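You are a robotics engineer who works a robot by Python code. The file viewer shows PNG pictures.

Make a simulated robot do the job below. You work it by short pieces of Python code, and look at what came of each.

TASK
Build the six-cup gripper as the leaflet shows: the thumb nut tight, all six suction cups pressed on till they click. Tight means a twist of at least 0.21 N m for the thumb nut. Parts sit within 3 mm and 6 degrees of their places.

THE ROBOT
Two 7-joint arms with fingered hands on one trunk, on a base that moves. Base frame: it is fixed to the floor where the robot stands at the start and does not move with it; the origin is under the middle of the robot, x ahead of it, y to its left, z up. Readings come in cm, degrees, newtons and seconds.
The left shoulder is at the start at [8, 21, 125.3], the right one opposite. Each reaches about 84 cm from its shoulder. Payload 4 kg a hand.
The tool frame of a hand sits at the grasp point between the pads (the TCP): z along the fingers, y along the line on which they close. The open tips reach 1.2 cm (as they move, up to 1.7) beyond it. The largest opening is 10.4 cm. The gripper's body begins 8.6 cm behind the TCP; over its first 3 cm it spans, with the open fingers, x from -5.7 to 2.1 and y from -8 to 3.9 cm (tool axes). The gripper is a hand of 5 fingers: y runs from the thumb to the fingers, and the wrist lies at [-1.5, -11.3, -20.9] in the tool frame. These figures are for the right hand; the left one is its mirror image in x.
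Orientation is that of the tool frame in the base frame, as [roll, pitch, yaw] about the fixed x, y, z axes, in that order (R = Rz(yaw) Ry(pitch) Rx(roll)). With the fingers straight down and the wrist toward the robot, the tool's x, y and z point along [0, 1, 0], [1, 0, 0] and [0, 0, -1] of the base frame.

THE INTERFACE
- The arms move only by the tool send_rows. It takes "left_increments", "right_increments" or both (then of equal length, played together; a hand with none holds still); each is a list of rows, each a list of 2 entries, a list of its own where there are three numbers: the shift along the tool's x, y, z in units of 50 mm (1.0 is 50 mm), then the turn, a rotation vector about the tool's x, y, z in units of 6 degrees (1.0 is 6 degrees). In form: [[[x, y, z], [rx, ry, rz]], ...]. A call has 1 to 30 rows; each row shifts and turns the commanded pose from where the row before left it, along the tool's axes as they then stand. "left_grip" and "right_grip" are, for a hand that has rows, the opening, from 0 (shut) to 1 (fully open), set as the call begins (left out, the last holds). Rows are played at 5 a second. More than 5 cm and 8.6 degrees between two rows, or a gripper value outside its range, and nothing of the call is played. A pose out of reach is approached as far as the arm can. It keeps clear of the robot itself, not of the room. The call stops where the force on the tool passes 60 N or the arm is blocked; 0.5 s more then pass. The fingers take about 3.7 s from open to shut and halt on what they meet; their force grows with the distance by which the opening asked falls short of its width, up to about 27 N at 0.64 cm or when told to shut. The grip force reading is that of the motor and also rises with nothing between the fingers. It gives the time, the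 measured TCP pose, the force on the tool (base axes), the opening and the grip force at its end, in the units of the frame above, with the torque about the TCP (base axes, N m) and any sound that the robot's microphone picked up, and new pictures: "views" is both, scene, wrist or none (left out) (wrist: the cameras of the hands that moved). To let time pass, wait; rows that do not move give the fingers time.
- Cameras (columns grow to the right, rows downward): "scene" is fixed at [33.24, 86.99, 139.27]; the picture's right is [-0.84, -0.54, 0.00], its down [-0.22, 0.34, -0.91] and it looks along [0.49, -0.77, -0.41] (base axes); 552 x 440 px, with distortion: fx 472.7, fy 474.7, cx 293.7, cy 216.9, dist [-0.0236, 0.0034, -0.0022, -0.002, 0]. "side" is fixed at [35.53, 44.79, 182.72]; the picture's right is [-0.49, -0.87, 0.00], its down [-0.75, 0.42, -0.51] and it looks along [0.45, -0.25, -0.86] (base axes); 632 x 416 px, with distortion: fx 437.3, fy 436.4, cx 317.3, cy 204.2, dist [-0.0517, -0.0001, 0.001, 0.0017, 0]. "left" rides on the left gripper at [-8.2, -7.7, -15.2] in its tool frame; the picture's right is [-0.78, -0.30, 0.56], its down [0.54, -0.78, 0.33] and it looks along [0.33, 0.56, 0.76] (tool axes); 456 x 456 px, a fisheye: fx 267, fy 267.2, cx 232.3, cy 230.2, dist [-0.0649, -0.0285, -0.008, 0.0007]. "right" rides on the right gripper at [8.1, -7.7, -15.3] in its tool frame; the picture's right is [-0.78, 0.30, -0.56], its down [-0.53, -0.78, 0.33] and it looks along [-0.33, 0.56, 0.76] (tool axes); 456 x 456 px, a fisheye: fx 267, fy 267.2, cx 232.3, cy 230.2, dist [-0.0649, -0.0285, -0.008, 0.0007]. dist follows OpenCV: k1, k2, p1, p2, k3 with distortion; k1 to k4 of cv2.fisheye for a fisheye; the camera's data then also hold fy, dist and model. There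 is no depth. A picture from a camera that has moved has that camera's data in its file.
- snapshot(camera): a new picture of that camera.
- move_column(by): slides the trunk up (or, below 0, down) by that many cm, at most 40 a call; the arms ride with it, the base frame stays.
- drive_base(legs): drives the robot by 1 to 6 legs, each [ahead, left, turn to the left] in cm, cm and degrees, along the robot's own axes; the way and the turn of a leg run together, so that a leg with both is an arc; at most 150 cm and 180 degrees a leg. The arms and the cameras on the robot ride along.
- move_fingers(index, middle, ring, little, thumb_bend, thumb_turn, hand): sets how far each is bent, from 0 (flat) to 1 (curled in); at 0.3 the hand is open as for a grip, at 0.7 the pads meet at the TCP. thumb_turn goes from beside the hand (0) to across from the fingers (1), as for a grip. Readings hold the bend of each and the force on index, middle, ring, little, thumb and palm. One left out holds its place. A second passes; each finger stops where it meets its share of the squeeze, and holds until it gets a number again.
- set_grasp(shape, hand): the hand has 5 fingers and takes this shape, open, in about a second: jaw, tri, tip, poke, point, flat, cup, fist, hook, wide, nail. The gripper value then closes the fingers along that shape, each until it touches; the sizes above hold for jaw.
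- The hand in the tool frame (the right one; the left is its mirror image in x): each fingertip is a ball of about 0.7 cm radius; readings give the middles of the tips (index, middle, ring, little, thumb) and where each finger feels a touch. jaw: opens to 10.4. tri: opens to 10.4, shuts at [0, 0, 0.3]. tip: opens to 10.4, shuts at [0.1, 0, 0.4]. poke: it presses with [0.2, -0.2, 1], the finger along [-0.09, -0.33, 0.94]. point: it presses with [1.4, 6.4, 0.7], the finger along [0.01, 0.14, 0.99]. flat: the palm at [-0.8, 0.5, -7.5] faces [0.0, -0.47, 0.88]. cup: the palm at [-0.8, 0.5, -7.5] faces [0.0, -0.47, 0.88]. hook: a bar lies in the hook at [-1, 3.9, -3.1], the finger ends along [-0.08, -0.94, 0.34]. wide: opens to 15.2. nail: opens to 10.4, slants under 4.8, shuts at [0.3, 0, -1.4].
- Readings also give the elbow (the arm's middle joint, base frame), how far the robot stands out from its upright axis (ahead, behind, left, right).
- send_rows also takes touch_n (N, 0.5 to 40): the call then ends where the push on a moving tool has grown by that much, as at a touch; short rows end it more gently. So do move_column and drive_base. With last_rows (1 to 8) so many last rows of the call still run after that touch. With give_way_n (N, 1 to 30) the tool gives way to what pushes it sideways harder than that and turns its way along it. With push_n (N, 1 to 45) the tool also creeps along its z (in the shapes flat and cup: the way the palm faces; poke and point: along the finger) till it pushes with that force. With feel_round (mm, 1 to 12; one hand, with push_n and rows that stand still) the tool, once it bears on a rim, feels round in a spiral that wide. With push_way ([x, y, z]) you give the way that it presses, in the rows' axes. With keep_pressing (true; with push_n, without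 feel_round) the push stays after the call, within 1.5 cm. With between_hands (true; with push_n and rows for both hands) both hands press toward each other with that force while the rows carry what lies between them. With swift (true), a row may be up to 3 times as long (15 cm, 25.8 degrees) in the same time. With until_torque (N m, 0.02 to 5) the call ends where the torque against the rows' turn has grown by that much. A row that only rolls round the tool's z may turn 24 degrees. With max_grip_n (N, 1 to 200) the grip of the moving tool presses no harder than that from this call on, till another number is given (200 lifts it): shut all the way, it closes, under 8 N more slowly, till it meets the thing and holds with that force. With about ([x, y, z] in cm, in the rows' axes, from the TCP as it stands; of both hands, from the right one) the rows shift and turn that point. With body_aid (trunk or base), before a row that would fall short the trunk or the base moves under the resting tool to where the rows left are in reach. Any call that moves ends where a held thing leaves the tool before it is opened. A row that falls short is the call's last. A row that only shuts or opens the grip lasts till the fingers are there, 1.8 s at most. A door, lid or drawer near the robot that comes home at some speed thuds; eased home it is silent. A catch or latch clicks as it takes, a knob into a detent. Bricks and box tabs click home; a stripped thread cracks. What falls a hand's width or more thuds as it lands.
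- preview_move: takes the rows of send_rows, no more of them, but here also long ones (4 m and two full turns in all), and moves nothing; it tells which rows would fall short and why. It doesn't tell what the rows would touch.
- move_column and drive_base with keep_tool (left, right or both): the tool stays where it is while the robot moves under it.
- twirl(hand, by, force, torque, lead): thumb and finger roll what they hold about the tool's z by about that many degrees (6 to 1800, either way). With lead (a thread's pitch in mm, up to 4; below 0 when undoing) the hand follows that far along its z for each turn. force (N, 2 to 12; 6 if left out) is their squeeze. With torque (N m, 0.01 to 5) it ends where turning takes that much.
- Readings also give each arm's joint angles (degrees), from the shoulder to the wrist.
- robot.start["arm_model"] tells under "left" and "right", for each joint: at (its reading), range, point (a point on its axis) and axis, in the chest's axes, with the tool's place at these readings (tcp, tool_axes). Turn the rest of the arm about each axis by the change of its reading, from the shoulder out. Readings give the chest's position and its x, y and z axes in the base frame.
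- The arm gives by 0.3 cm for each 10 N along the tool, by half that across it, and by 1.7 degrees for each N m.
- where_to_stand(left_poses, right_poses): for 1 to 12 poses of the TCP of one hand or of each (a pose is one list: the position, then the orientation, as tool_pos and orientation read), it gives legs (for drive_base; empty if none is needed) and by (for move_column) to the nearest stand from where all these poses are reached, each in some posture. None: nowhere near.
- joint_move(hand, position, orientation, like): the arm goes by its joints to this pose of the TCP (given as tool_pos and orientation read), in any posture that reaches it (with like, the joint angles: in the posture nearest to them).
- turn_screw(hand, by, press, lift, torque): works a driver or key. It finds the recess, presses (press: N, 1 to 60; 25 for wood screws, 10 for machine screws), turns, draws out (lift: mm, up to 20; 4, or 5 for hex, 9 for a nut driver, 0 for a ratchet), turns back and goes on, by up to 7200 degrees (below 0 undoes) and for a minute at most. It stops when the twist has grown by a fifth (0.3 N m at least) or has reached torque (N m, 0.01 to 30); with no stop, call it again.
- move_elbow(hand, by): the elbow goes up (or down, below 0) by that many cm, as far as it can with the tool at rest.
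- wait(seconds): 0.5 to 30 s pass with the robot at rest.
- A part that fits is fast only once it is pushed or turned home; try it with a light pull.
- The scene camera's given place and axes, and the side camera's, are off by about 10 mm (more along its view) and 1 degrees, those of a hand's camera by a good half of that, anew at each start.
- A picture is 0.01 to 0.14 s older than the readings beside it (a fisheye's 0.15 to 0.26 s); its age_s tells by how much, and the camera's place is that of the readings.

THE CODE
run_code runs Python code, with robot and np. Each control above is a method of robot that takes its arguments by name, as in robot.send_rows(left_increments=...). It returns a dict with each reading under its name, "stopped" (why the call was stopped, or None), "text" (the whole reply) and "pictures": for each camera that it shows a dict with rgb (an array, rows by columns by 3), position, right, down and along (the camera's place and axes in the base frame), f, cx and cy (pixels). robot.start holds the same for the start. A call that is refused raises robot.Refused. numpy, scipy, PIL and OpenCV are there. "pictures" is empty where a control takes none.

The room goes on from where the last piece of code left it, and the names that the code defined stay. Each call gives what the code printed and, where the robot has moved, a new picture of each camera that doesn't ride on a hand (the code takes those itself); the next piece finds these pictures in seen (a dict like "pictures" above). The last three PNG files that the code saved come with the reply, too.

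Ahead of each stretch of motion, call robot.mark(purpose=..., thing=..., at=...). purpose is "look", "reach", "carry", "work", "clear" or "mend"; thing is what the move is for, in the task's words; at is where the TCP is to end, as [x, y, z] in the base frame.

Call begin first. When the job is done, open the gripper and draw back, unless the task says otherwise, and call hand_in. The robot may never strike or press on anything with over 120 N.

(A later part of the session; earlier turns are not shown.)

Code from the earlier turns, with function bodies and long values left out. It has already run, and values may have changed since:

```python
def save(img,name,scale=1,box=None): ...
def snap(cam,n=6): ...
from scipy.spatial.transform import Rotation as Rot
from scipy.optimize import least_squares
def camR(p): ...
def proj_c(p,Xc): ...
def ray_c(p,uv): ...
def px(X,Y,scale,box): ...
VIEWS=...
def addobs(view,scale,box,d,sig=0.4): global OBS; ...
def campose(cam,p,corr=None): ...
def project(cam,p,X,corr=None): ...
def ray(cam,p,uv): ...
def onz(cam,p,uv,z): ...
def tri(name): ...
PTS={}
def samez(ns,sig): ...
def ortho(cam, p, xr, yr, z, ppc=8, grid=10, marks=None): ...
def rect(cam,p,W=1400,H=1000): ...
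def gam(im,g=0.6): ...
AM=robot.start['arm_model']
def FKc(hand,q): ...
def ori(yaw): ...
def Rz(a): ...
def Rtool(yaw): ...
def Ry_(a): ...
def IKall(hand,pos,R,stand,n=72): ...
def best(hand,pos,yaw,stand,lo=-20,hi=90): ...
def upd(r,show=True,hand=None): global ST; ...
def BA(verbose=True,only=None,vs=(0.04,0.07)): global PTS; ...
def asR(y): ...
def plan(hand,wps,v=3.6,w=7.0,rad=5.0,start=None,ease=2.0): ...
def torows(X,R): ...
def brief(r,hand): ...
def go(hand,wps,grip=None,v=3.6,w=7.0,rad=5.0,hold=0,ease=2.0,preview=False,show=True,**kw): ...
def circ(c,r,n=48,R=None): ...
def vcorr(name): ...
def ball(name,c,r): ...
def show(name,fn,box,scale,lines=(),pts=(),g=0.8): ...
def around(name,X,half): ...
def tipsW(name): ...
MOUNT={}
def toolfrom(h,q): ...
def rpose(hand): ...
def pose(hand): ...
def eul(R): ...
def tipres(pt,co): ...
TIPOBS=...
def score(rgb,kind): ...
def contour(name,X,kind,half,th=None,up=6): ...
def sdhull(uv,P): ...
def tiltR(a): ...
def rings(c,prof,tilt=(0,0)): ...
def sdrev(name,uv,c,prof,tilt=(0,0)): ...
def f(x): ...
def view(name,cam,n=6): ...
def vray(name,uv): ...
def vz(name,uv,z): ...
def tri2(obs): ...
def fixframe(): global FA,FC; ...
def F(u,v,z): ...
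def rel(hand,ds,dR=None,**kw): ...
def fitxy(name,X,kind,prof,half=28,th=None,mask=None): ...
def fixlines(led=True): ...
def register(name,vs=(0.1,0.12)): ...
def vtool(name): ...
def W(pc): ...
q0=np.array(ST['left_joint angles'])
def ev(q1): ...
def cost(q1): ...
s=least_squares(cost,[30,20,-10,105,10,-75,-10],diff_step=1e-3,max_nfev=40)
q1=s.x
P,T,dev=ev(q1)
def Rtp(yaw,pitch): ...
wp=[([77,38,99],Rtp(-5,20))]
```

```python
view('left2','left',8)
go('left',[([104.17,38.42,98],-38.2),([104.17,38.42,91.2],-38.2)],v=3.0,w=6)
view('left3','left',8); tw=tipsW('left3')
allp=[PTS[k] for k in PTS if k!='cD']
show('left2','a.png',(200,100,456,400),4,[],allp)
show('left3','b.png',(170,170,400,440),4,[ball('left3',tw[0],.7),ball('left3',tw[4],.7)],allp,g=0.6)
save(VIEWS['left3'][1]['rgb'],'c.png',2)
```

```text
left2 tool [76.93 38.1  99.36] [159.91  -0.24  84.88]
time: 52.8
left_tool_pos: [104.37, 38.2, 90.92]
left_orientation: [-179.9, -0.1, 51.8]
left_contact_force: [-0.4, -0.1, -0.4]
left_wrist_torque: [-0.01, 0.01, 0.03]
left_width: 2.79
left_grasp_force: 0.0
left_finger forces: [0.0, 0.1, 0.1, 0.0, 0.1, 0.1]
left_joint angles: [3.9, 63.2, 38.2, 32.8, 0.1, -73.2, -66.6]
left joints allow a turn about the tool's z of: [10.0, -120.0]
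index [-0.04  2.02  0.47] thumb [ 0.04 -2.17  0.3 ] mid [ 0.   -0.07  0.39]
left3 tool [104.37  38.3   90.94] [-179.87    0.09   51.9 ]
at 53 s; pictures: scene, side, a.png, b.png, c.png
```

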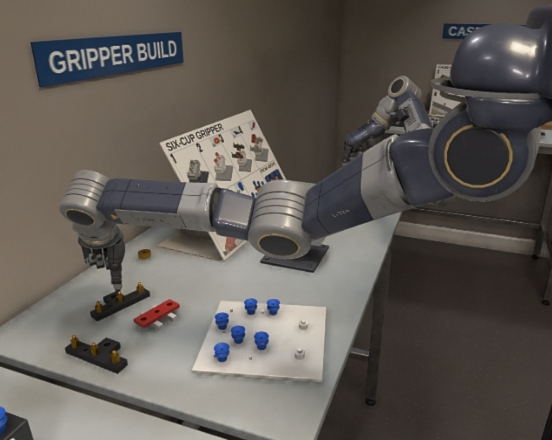

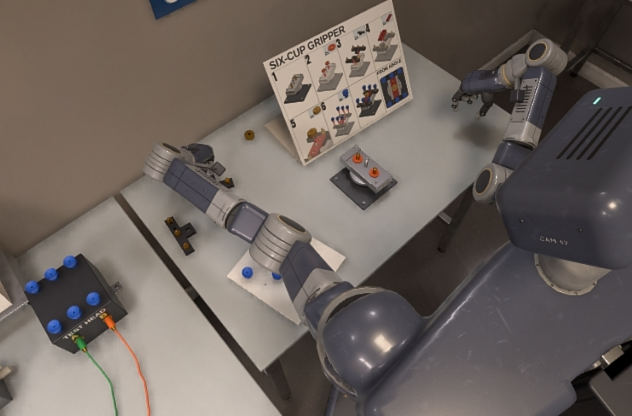

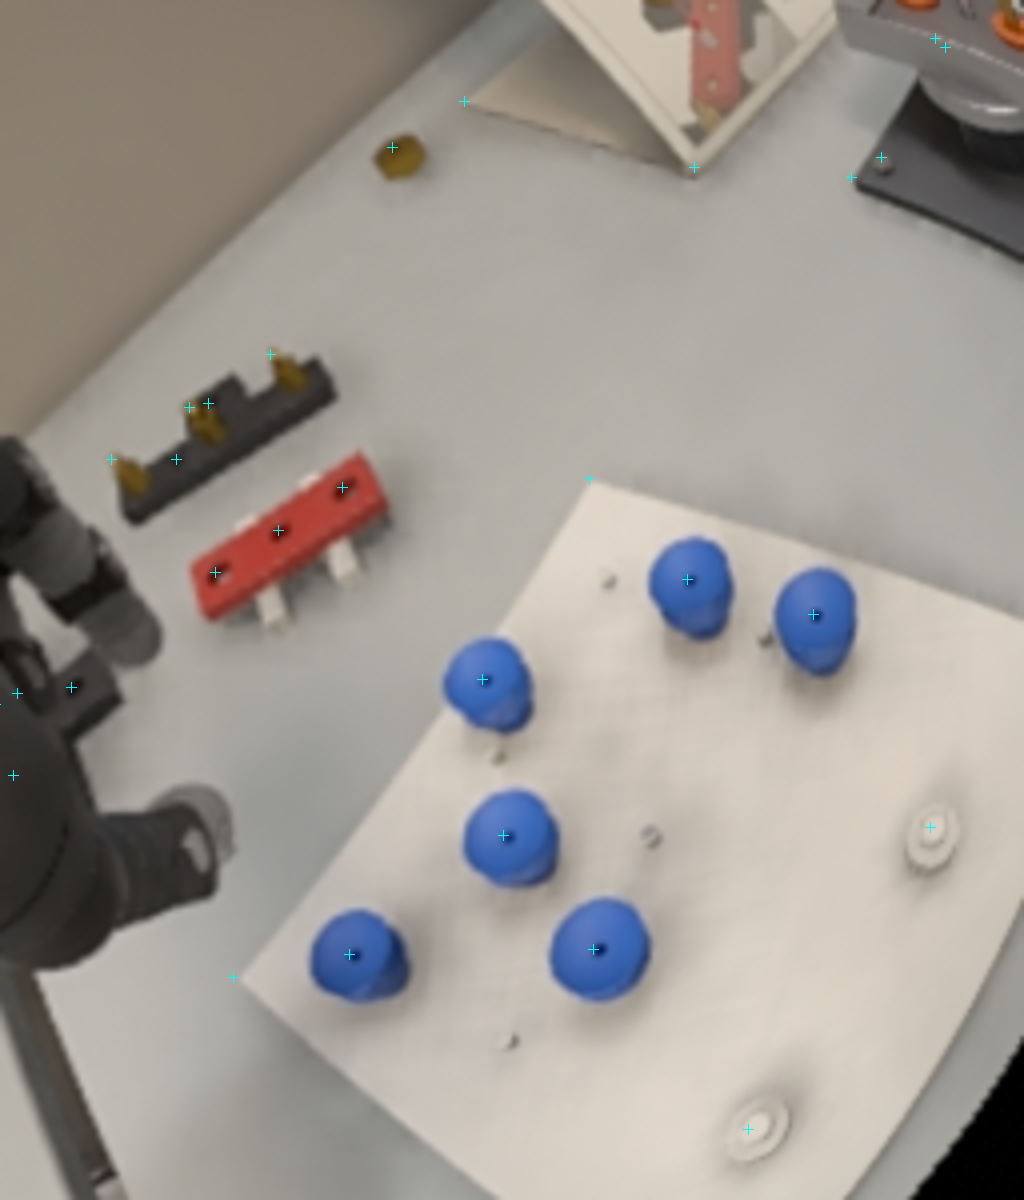

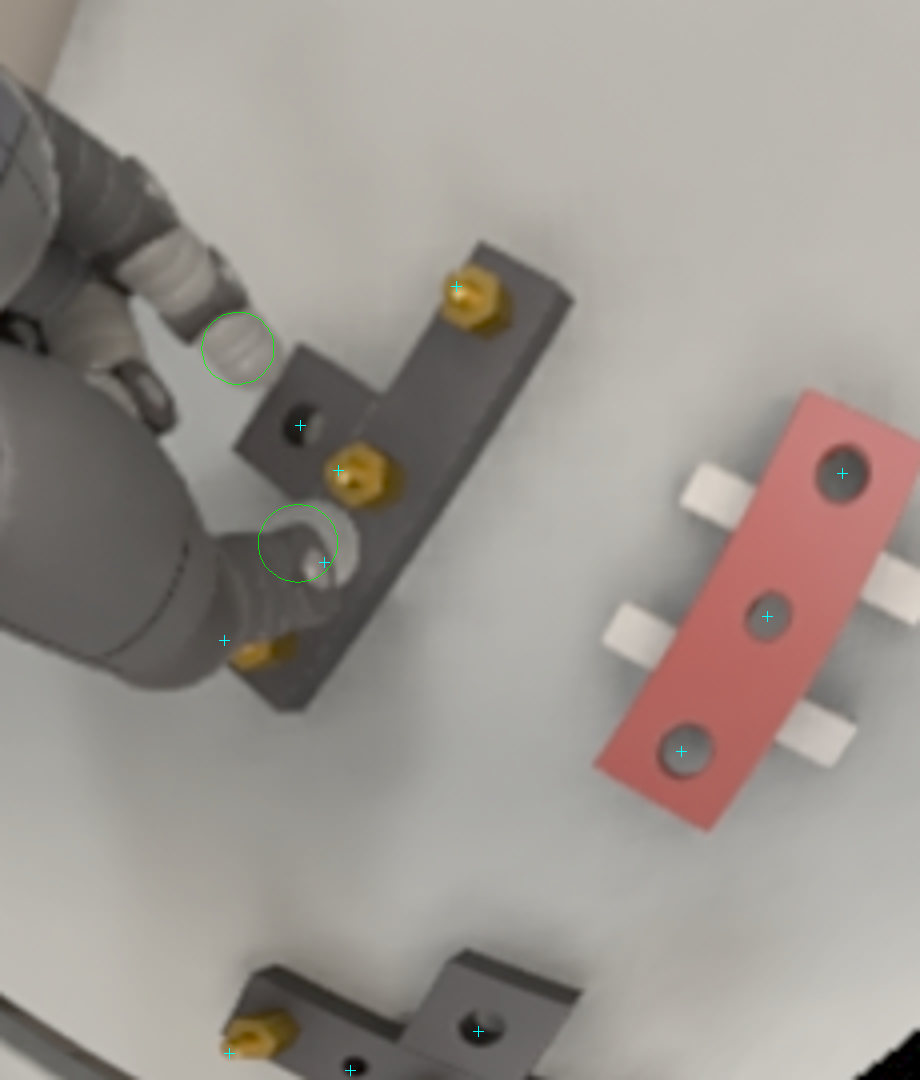

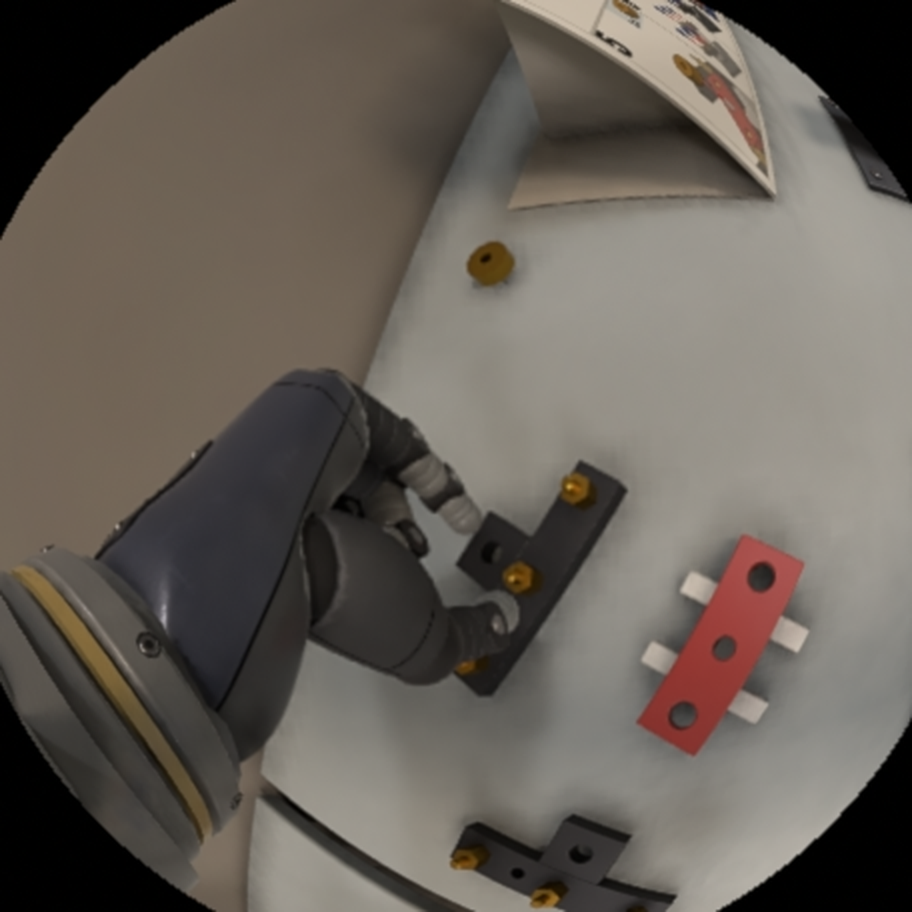

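```python
show('left3','a.png',(212,222,322,352),9,g=0.6)
show('left3','b.png',(215,255,415,456),5.5,g=0.6)
show('left3','c.png',(220,80,456,160),5,g=0.7)
view('scene3','scene',8)
```

```text
at 53 s; pictures: a.png, b.png, c.png
```

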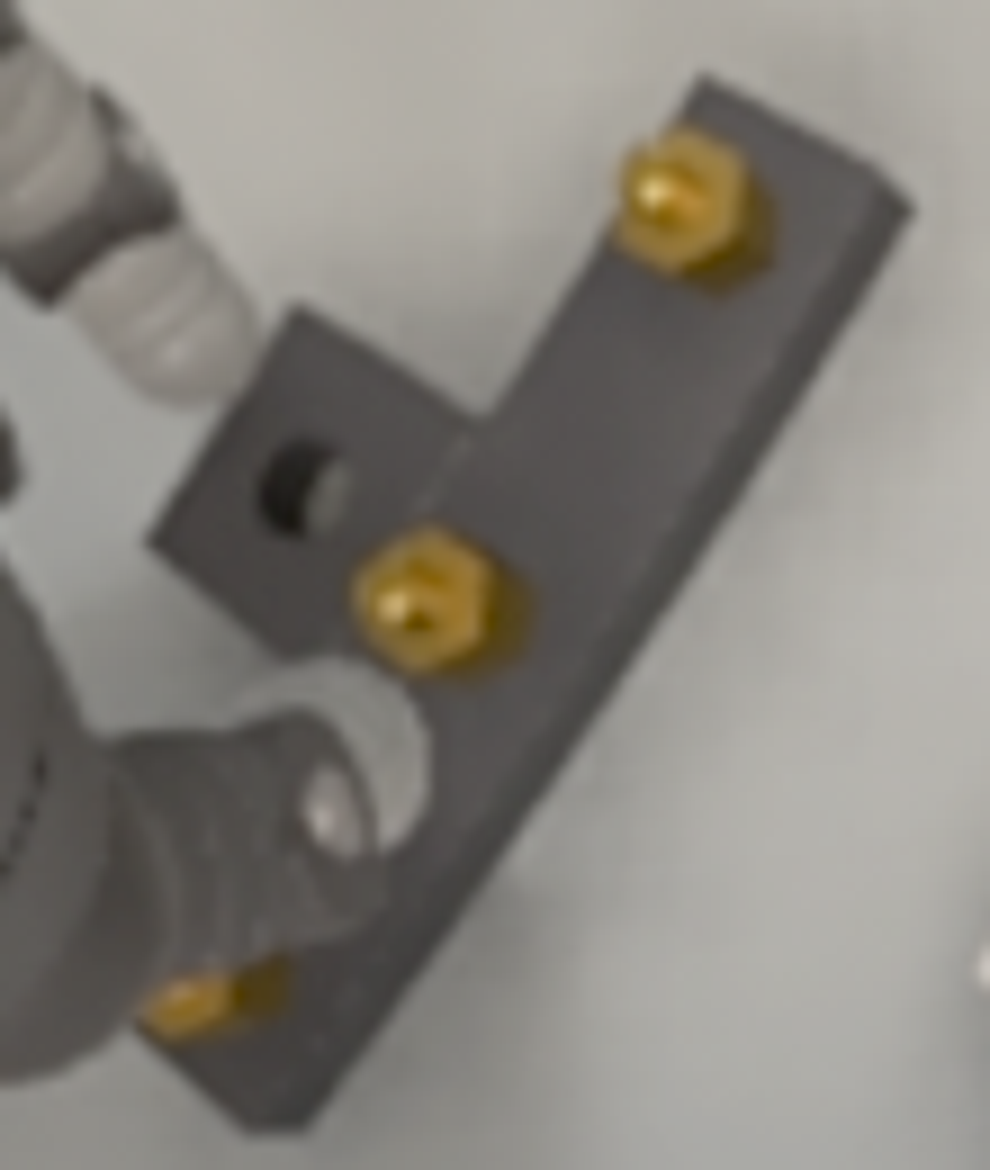

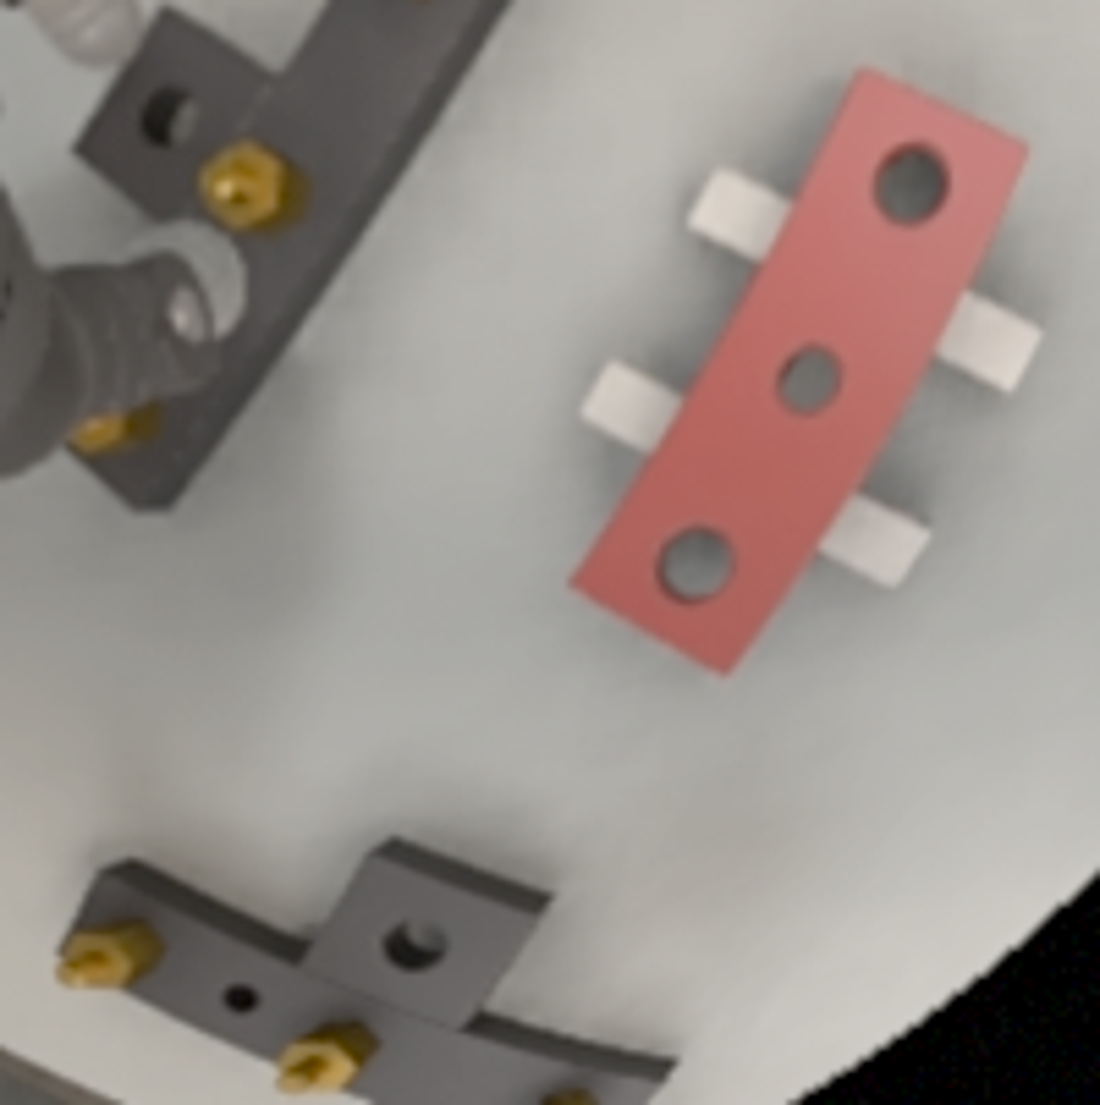

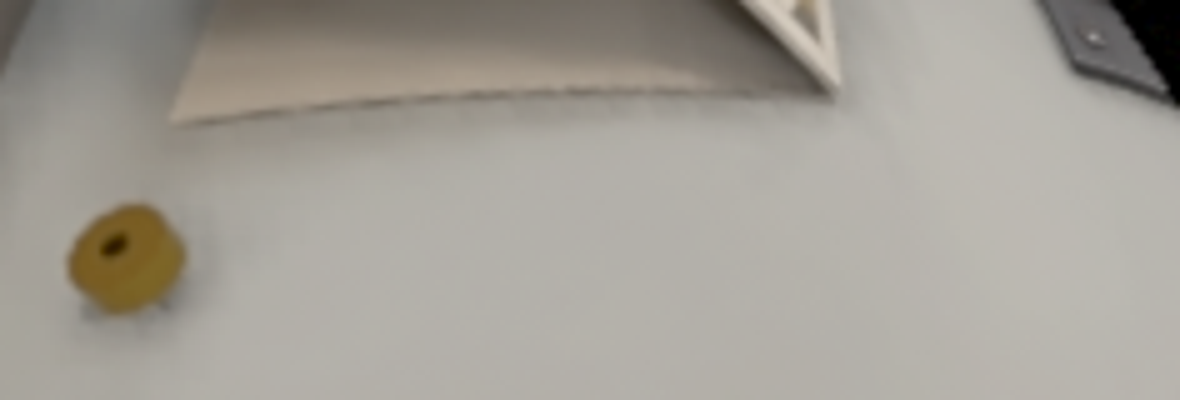

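```python
addobs('left2',4,(200,100),dict(L5=(462,103),L4=(696,172),f1=(854,182),t1=(592,481),t4=(239,980),cA=(690,581),cD2=(815,617),cB=(487,680),cC=(509,837),cE=(599,950),cF=(355,956),r1=(345,489),r2=(281,531),r3=(218,574),s1=(934,828),s2=(755,1128)),0.5)
addobs('left3',9,(212,222),dict(aH=(304,488),a1=(648,188),a2=(391,604)),0.35)
addobs('left3',5.5,(215,255),dict(r1=(911,184),r2=(809,379),r3=(696,565),bH=(415,945),bh=(241,998)),0.3)
addobs('left3',5,(220,80),dict(nut=(114,245),L5=(170,124),L4=(841,95),f1=(1074,64)),0.5)
TIPOBS+=[('left',[0,2.1,.42],np.array(px(178,327,9,(212,222))),1.0),('left',[0,-2.15,.3],np.array(px(338,744,9,(212,222))),1.0)]
for v in ['right9','right10']: VIEWS.pop(v,None)
BA(only=['pF','pN','stud','r1','r2','r3','aH','ah','bH','bh','a1','a2','a3','b1','b2','b3','nut'],vs=(0.08,0.1)); fixframe()
def dens(P,n=8):
    P=np.array(P,float); return np.concatenate([np.linspace(P[i],P[i+1],n) for i in range(len(P)-1)])
BAR=np.array([[-1.1,-5.7],[1.1,-5.7],[1.1,-1.5],[3.9,-1.5],[3.9,1.5],[1.1,1.5],[1.1,5.7],[-1.1,5.7],[-1.1,-5.7]])
HH=1.2
def barlines(o,R,bottom=True):
    L=[dens(np.c_[BAR,np.zeros(9)]),circ([2.6,0,0],.52),circ([0,2.2,0],.32)]
    if bottom: L.append(dens(np.c_[BAR,-np.ones(9)]))
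    for v in(-4.4,0,4.4): L+=[circ([0,v,HH],.75,7),circ([0,v,2.0],.3)]
    return [np.array(o)+l@R.T for l in L]
dA=PTS['a3']-PTS['a1']; yA=np.degrees(np.arctan2(dA[1],dA[0]))-90; oA=np.r_[((PTS['a1']+PTS['a2']+PTS['a3'])/3)[:2],PTS['aH'][2]]; print(oA,yA,np.linalg.norm(dA),Rz(-yA)@(PTS['aH']-oA),Rz(-yA)@(PTS['ah']-oA))
t,R=vtool('left3'); print(t,eul(R))
show('left3','a.png',(212,222,322,352),9,barlines(oA,Rz(yA))+[ball('left3',t+R@[0,2.1,.42],.7),ball('left3',t+R@[0,-2.15,.3],.7)],g=0.6)
show('scene3','b.png',around('scene3',oA+[0,0,2],36),14,barlines(oA,Rz(yA))+[ball('scene3',t+R@[0,2.1,.42],.7),ball('scene3',t+R@[0,-2.15,.3],.7)],g=0.6)
```

```text
scene [-0.08  0.72  1.34  0.55  0.31 -0.31] [0.21 0.2  0.17 0.1  0.11 0.1 ]
side [ 0.76 -0.04 -0.25 -0.01 -0.22 -0.03] [0.3  0.35 0.19 0.18 0.15 0.1 ]
left [-0.74 -0.06 -0.64 -0.05  0.66 -0.41] [0.07 0.08 0.12 0.11 0.12 0.1 ]
right [-0.06 -0.29 -0.09 -0.09  0.16 -0.35] [0.06 0.06 0.11 0.09 0.08 0.08]
left0 [ 0.03  0.01 -0.02 -0.03  0.02 -0.02]
right0 [-0.01  0.01 -0.03 -0.07 -0.   -0.05]
left1 [ 0.01  0.01  0.04 -0.01 -0.06  0.01]
right1 [-0.03 -0.01  0.    0.05 -0.06 -0.04]
right2 [ 0.06  0.02  0.01 -0.01  0.02 -0.12]
right3 [-0.02 -0.03 -0.    0.    0.02  0.16]
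right5 [ 0.04  0.   -0.06  0.09  0.05  0.15]
right6 [-0.01 -0.02 -0.04  0.01  0.13  0.07]
right7 [-0.06  0.07 -0.02 -0.08 -0.1  -0.05]
right8 [ 0.03  0.05  0.09 -0.09 -0.04 -0.06]
right11 [-0.02 -0.07  0.    0.09  0.02 -0.02]
right12 [ 0.04 -0.    0.04  0.03  0.03  0.01]
right13 [-0.    0.02  0.   -0.04 -0.05 -0.02]
left2 [-0.02 -0.01  0.04  0.03  0.02 -0.01]
left3 [ 0.03 -0.   -0.07  0.    0.08 -0.01]
a1 [103.63  34.13  88.  ] [0.1  0.08 0.14] scene0:0.2 side0:0.7 left3:0.2
a2 [104.21  38.54  88.01] [0.11 0.08 0.14] scene0:0.1 side0:0.4 left3:0.1
a3 [104.85  42.89  88.  ] [0.15 0.11 0.14] scene0:0.2 side0:0.2
aH [106.92  38.09  85.95] [0.1  0.08 0.13] right0:0.2 scene0:0.1 side0:0.4 right1:0.2 left1:0.1 right5:0.4 left3:0.2
ah [104.7   40.63  85.95] [0.12 0.09 0.13] scene0:0.3 side0:0.2 right1:0.2 left1:0.4
b1 [99.45 51.64 88.  ] [0.14 0.1  0.14] scene0:0.1 side0:0.1
b2 [95.   51.07 88.  ] [0.14 0.1  0.14] scene0:0.2 side0:0.3
b3 [90.61 50.48 88.  ] [0.13 0.1  0.14] scene0:0.3 side0:0.4
bH [95.52 48.45 85.95] [0.1  0.09 0.13] right0:0.2 scene0:0.1 side0:0.4 left1:0.3 right5:0.3 left3:0.1
bh [97.36 51.34 85.94] [0.1  0.09 0.13] scene0:0.1 side0:0.2 left1:0.3 left3:0.1
nut [116.06  22.21  86.38] [0.14 0.09 0.16] scene0:0.1 side0:0.1 right0:0.3 right1:0.2 left1:0.2 left3:0.3
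pF [89.89  2.44 94.05] [0.07 0.05 0.12] side0:0.6 scene0:0.3 right0:0.5 right1:0.1 left1:0.6 right8:0.1 right13:0.2
pN [84.03  1.11 94.06] [0.06 0.05 0.12] side0:0.3 scene0:0.5 right0:0.6 right1:0.3 right5:0.2 right6:0.2 right7:0.1 right8:0.1 right12:0.2 right13:0.1
r1 [94.88 34.54 86.59] [0.08 0.07 0.13] right0:0.2 left0:0.1 scene0:0.1 side0:0.4 right1:0.0 left1:0.3 right5:0.4 right13:0.3 left2:0.1 left3:0.0
r2 [95.1  37.52 86.59] [0.08 0.07 0.13] right0:0.1 left0:0.3 scene0:0.1 side0:0.2 right1:0.1 left1:0.1 right5:0.3 right13:0.1 left2:0.3 left3:0.0
r3 [95.3  40.52 86.6 ] [0.09 0.07 0.13] right0:0.0 left0:0.7 scene0:0.1 side0:0.3 right1:0.3 left1:0.0 right5:0.2 right13:0.4 left2:0.1 left3:0.2
stud [86.96  1.78 95.08] [0.06 0.05 0.12] side0:0.2 scene0:0.5 right0:0.5 right1:0.2 left1:0.3 right5:0.1 right6:0.3 right7:0.2 right8:0.1 right13:0.2
[86.96  1.78  0.  ] 12.736127349353568
[104.23  38.52  85.95] -7.9128499596689466 8.84294203613606 [ 2.72 -0.06  0.  ] [0.17 2.15 0.01]
[104.29  38.28  90.96] [-179.83    0.16   51.88]
at 53 s; pictures: a.png, b.png
```

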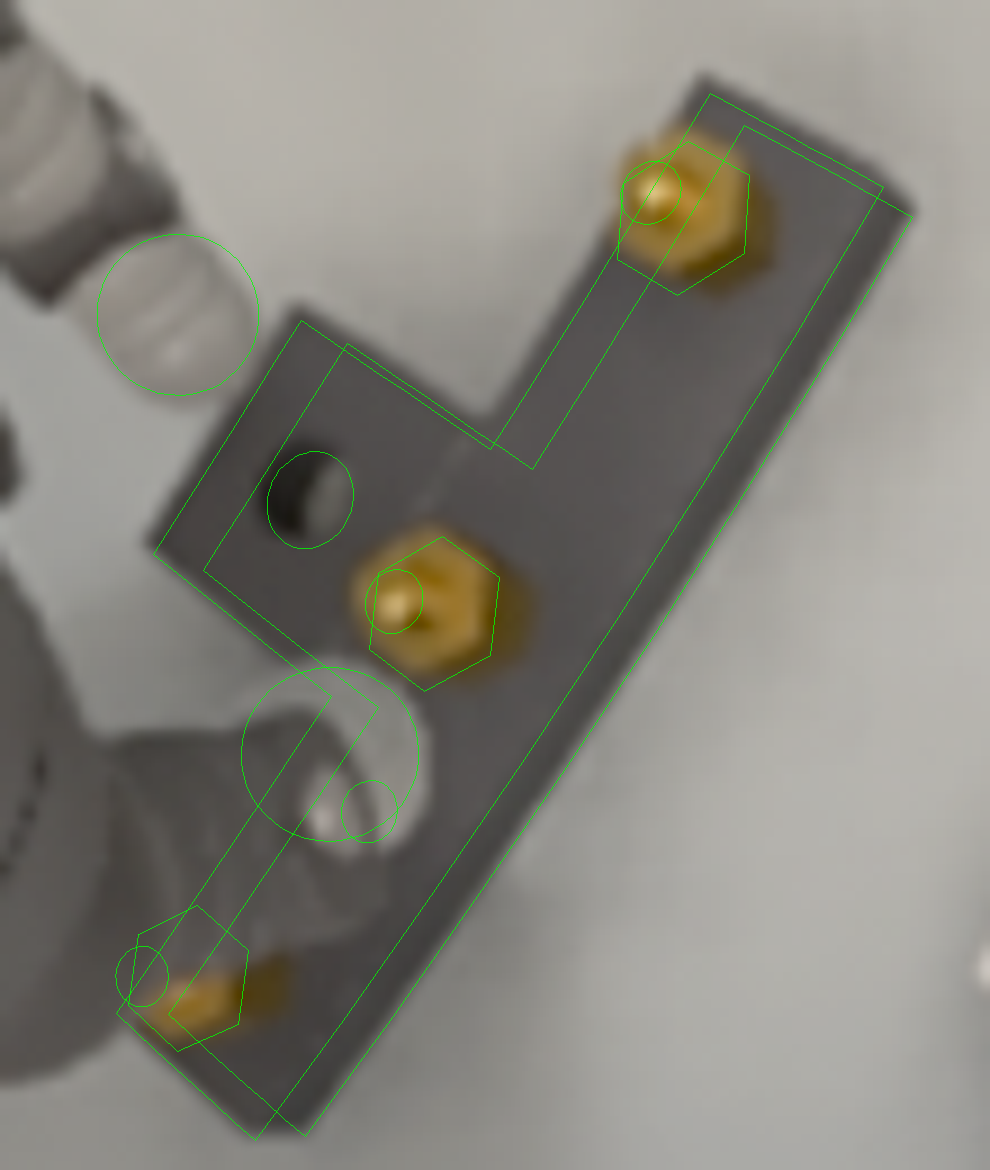

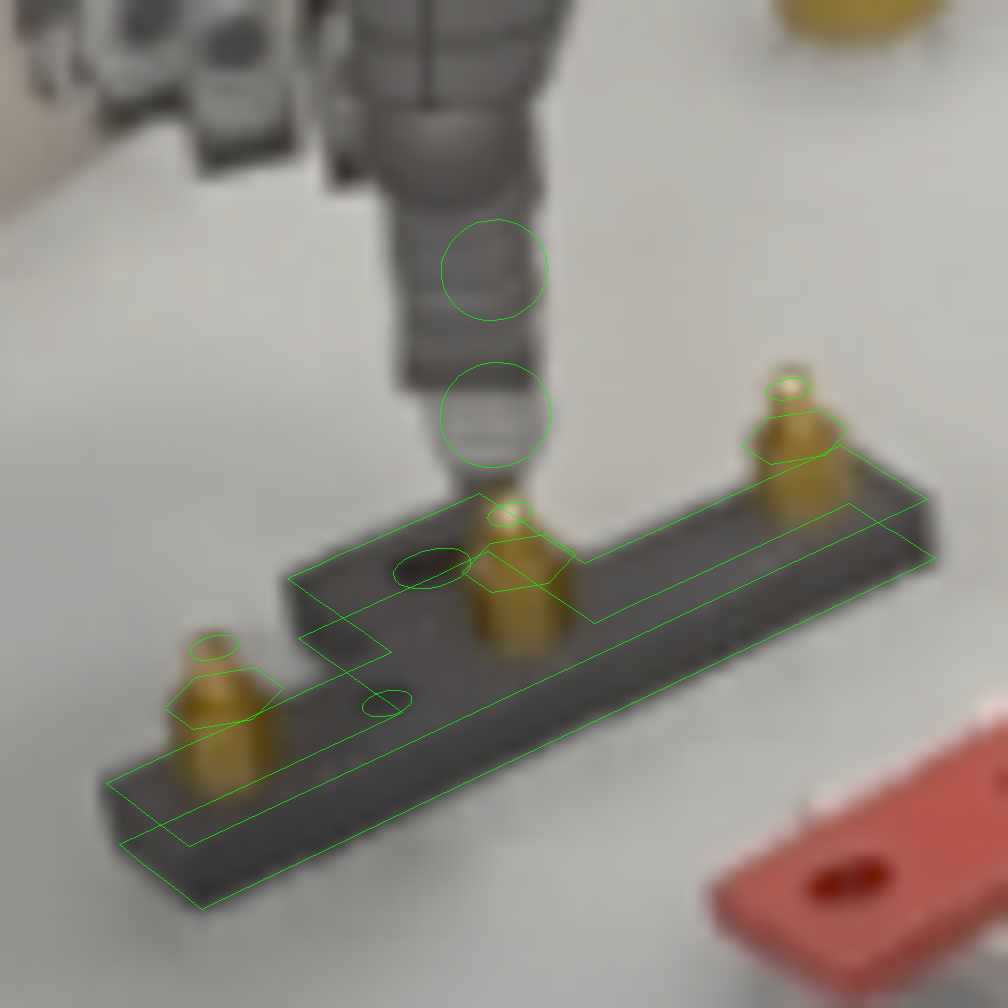

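```python
oA=np.array([104.34,38.45,86.0])
d=np.array([104.30,38.40,0])-np.r_[t[:2],0]
rel('left',[d+[0,0,-1.5],d+[0,0,-3.8]],v=0.5,rad=0.5,ease=3,touch_n=2)
view('left4','left'); view('scene4','scene'); t,R=vtool('left4')
bl=lambda n:[ball(n,t+R@[0,2.1,.42],.7),ball(n,t+R@[0,-2.15,.3],.7)]
show('left4','a.png',(180,200,320,350),7,barlines(oA,Rz(yA),False)+bl('left4'),g=0.6)
show('scene4','b.png',around('scene4',oA+[0,0,2],36),14,bl('scene4'),g=0.6)
```

```text
time: 55.5
left_tool_pos: [104.42, 38.35, 87.41]
left_orientation: [180.0, 0.0, 51.8]
left_contact_force: [0.3, -0.1, 1.0]
left_wrist_torque: [-0.01, -0.03, -0.03]
left_width: 2.8
left_grasp_force: 0.0
left_finger forces: [0.3, 0.0, 0.0, 0.1, 0.0, 0.0]
left_touch: [[-0.34, 2.28, 1.22], -, -, -, -]
left_joint angles: [5.7, 62.2, 38.3, 26.9, 1.0, -67.6, -68.8]
left joints allow a turn about the tool's z of: [10.0, -110.0]
stopped in row 11 (left hand): the force on the tool changed by as much as was asked; the commanded pose now lies on the row's line, as far along as the tool got
index [-0.04  2.02  0.47] thumb [ 0.04 -2.17  0.3 ] mid [ 0.   -0.07  0.39]
left4 tool [104.4   38.48  87.35] [-179.9     0.11   51.92]
at 55 s; pictures: scene, side, a.png, b.png
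```

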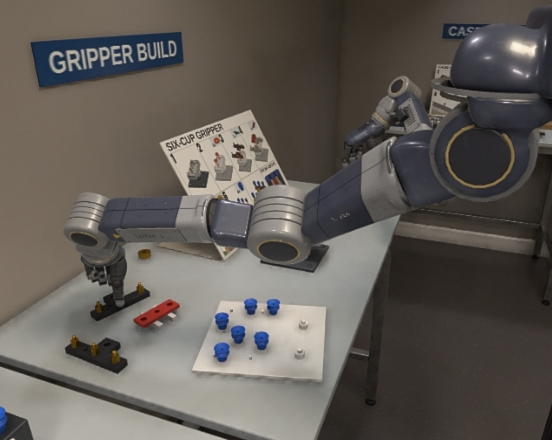

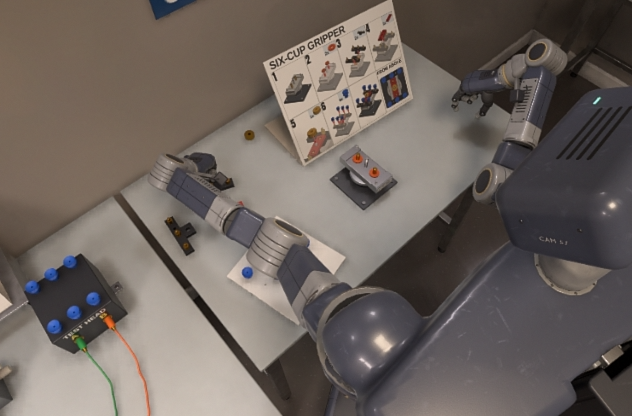

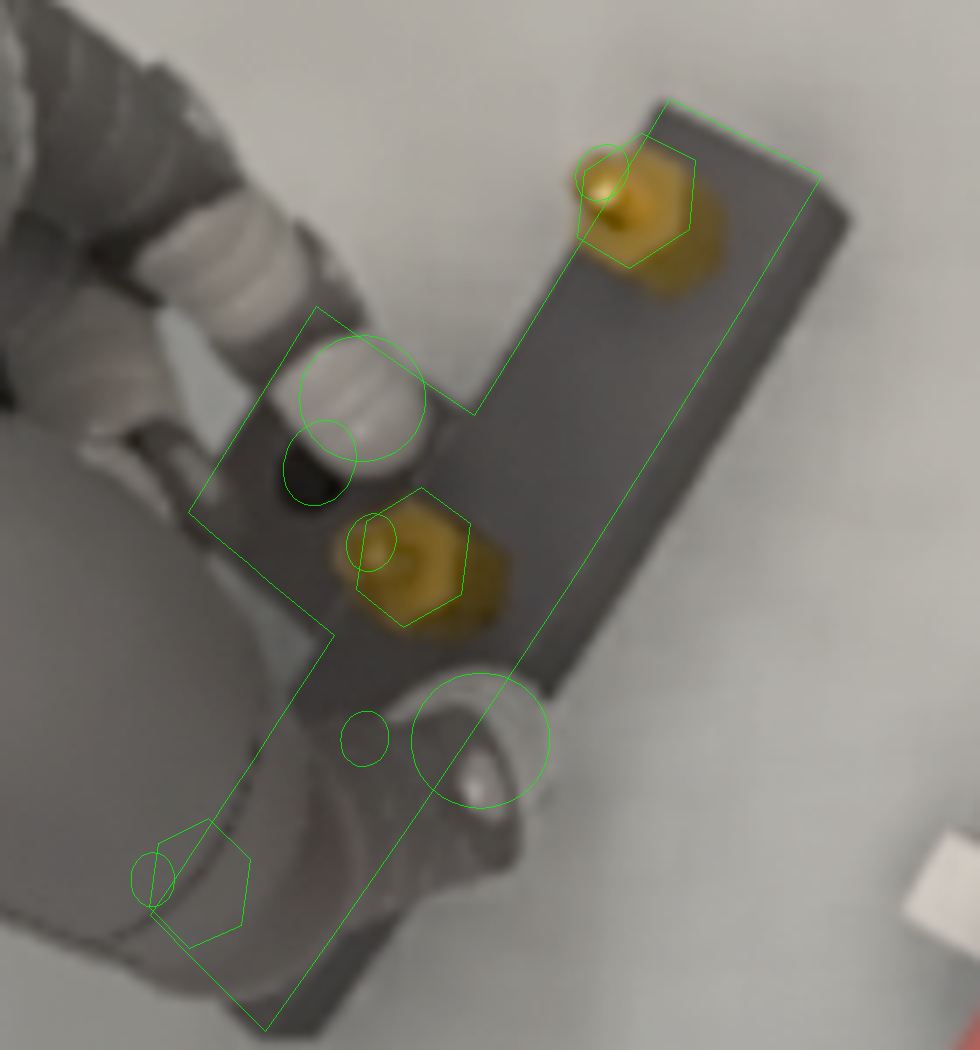

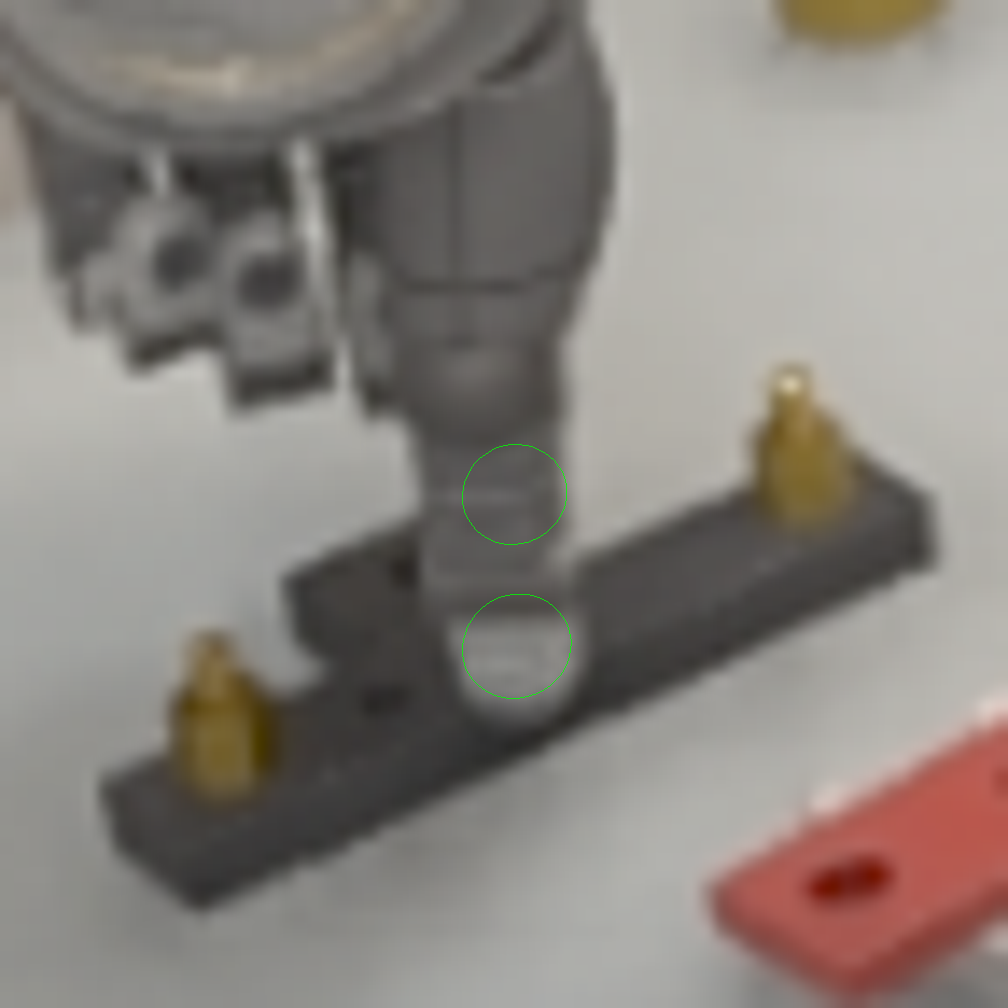

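```python
go('left',[],grip=0,hold=1,max_grip_n=14)
view('left5','left'); view('scene5','scene'); tw=tipsW('left5')
show('left5','a.png',(180,200,320,350),7,barlines(oA,Rz(yA),False),g=0.6)
show('scene5','b.png',around('scene5',oA+[0,0,2],36),14,barlines(oA,Rz(yA)),g=0.6)
```

```text
time: 57.9
left_tool_pos: [104.42, 38.32, 87.43]
left_orientation: [180.0, 0.0, 51.8]
left_contact_force: [-0.6, 0.9, 0.2]
left_mean force: [-0.1, -0.1, 0.6]
left_wrist_torque: [0.0, -0.04, -0.02]
left_width: 1.13
left_grasp_force: 7.7
left_finger forces: [6.5, 0.1, 0.0, 0.1, 6.3, 0.0]
left_touch: [[-0.07, 0.66, 0.42], -, -, -, [0.06, -0.81, 0.19]]
left_joint angles: [5.7, 62.2, 38.3, 27.0, 1.0, -67.7, -68.8]
left joints allow a turn about the tool's z of: [10.0, -110.0]
index [-0.14  0.97  0.49] thumb [-0.02 -1.38  0.17] mid [-0.08 -0.2   0.33]
left5 tool [104.4   38.45  87.37] [-179.88    0.13   51.89]
at 58 s; pictures: scene, side, a.png, b.png
```

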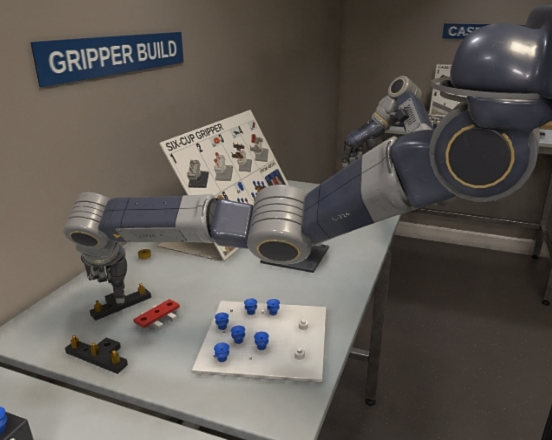

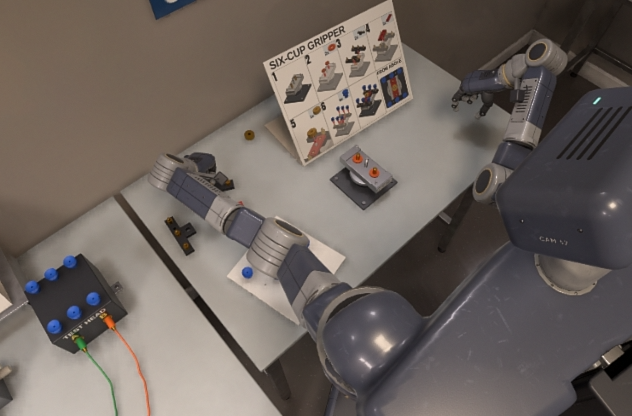

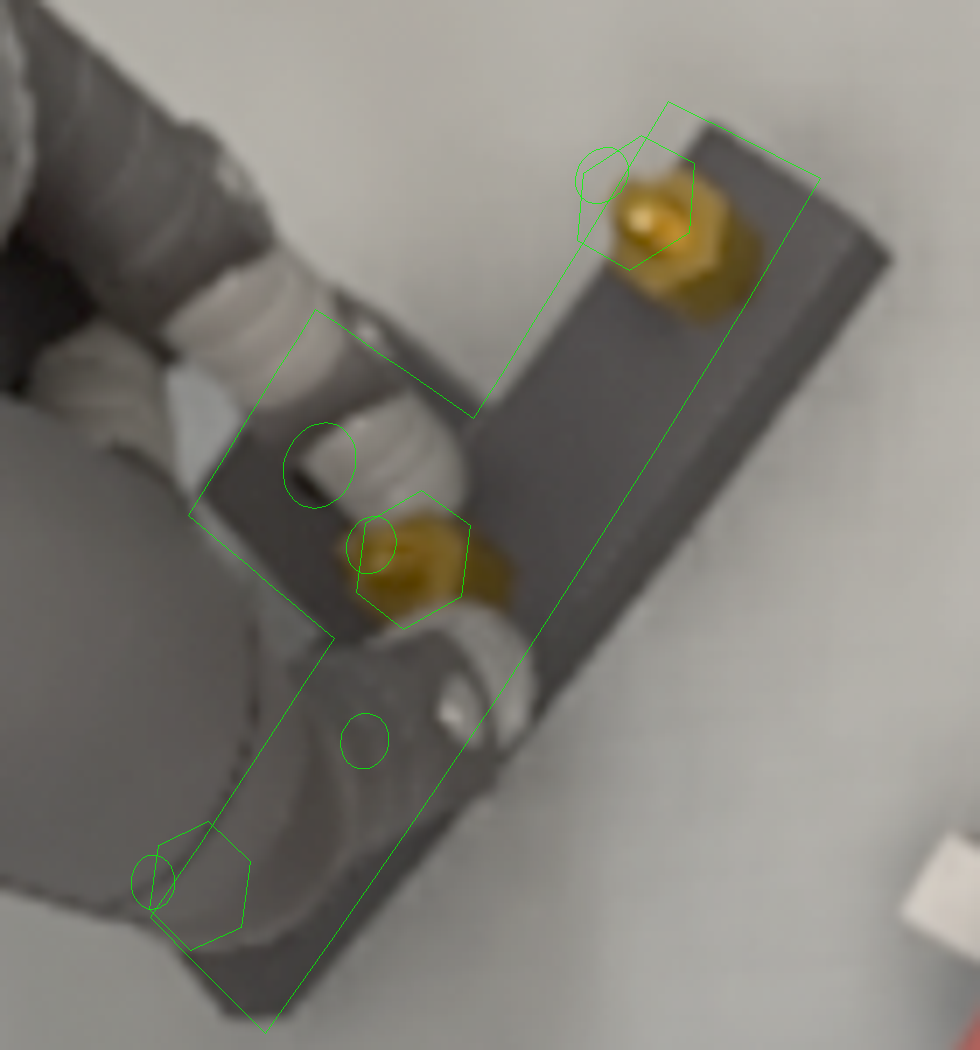

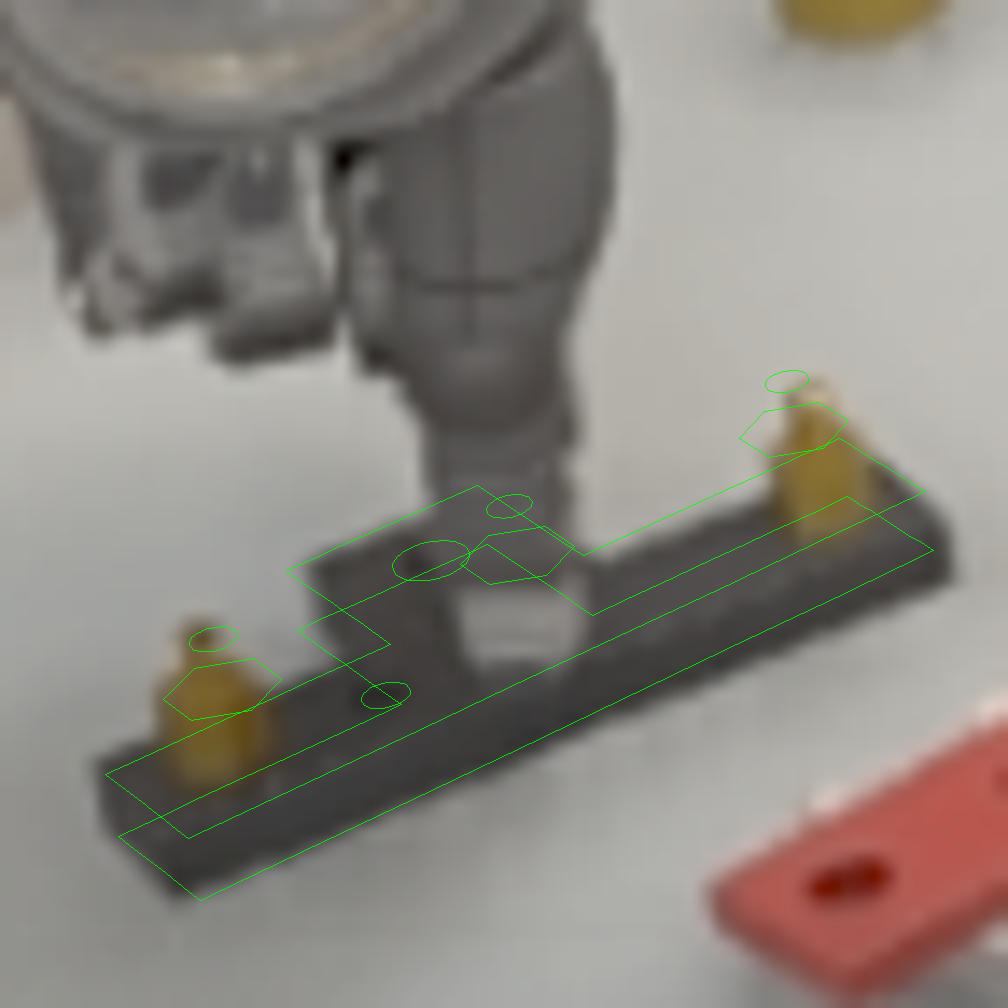

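```python
robot.mark(purpose='carry',thing='first black cup bar',at=F(-5.6,0,93.5).round(1).tolist())
rel('left',[0,0,2.5],v=0.9,hold=2)
view('left6','left'); view('scene6','scene'); t,R=vtool('left6')
o=oA+[0,0,2.5]
show('left6','a.png',(180,200,320,350),7,barlines(o,Rz(yA-5),False),g=0.6)
show('scene6','b.png',around('scene6',oA+[0,0,2],36),14,g=0.6); print(around('scene6',oA+[0,0,2],36))
```

```text
time: 59.5
left_tool_pos: [104.37, 38.51, 89.85]
left_orientation: [-179.9, 0.0, 51.8]
left_contact_force: [-0.3, 0.1, -0.7]
left_mean force: [-0.11, 0.23, -1.16]
left_wrist_torque: [0.0, 0.01, -0.02]
left_width: 1.01
left_grasp_force: 14.4
left_finger forces: [11.4, 0.0, 0.0, 0.1, 11.3, 0.1]
left_touch: [[0.01, 0.72, 0.45], -, -, -, [0.08, -0.68, 0.3]]
left_joint angles: [4.5, 62.6, 37.8, 31.6, 0.8, -71.9, -67.2]
left joints allow a turn about the tool's z of: [10.0, -110.0]
index [-0.06  1.08  0.37] thumb [-0.09 -1.24  0.28] mid [-0.07 -0.08  0.33]
left6 tool [104.23  38.52  89.93] [-179.95    0.15   51.98]
(83, 256, 155, 328)
at 60 s; pictures: scene, side, a.png, b.png
```

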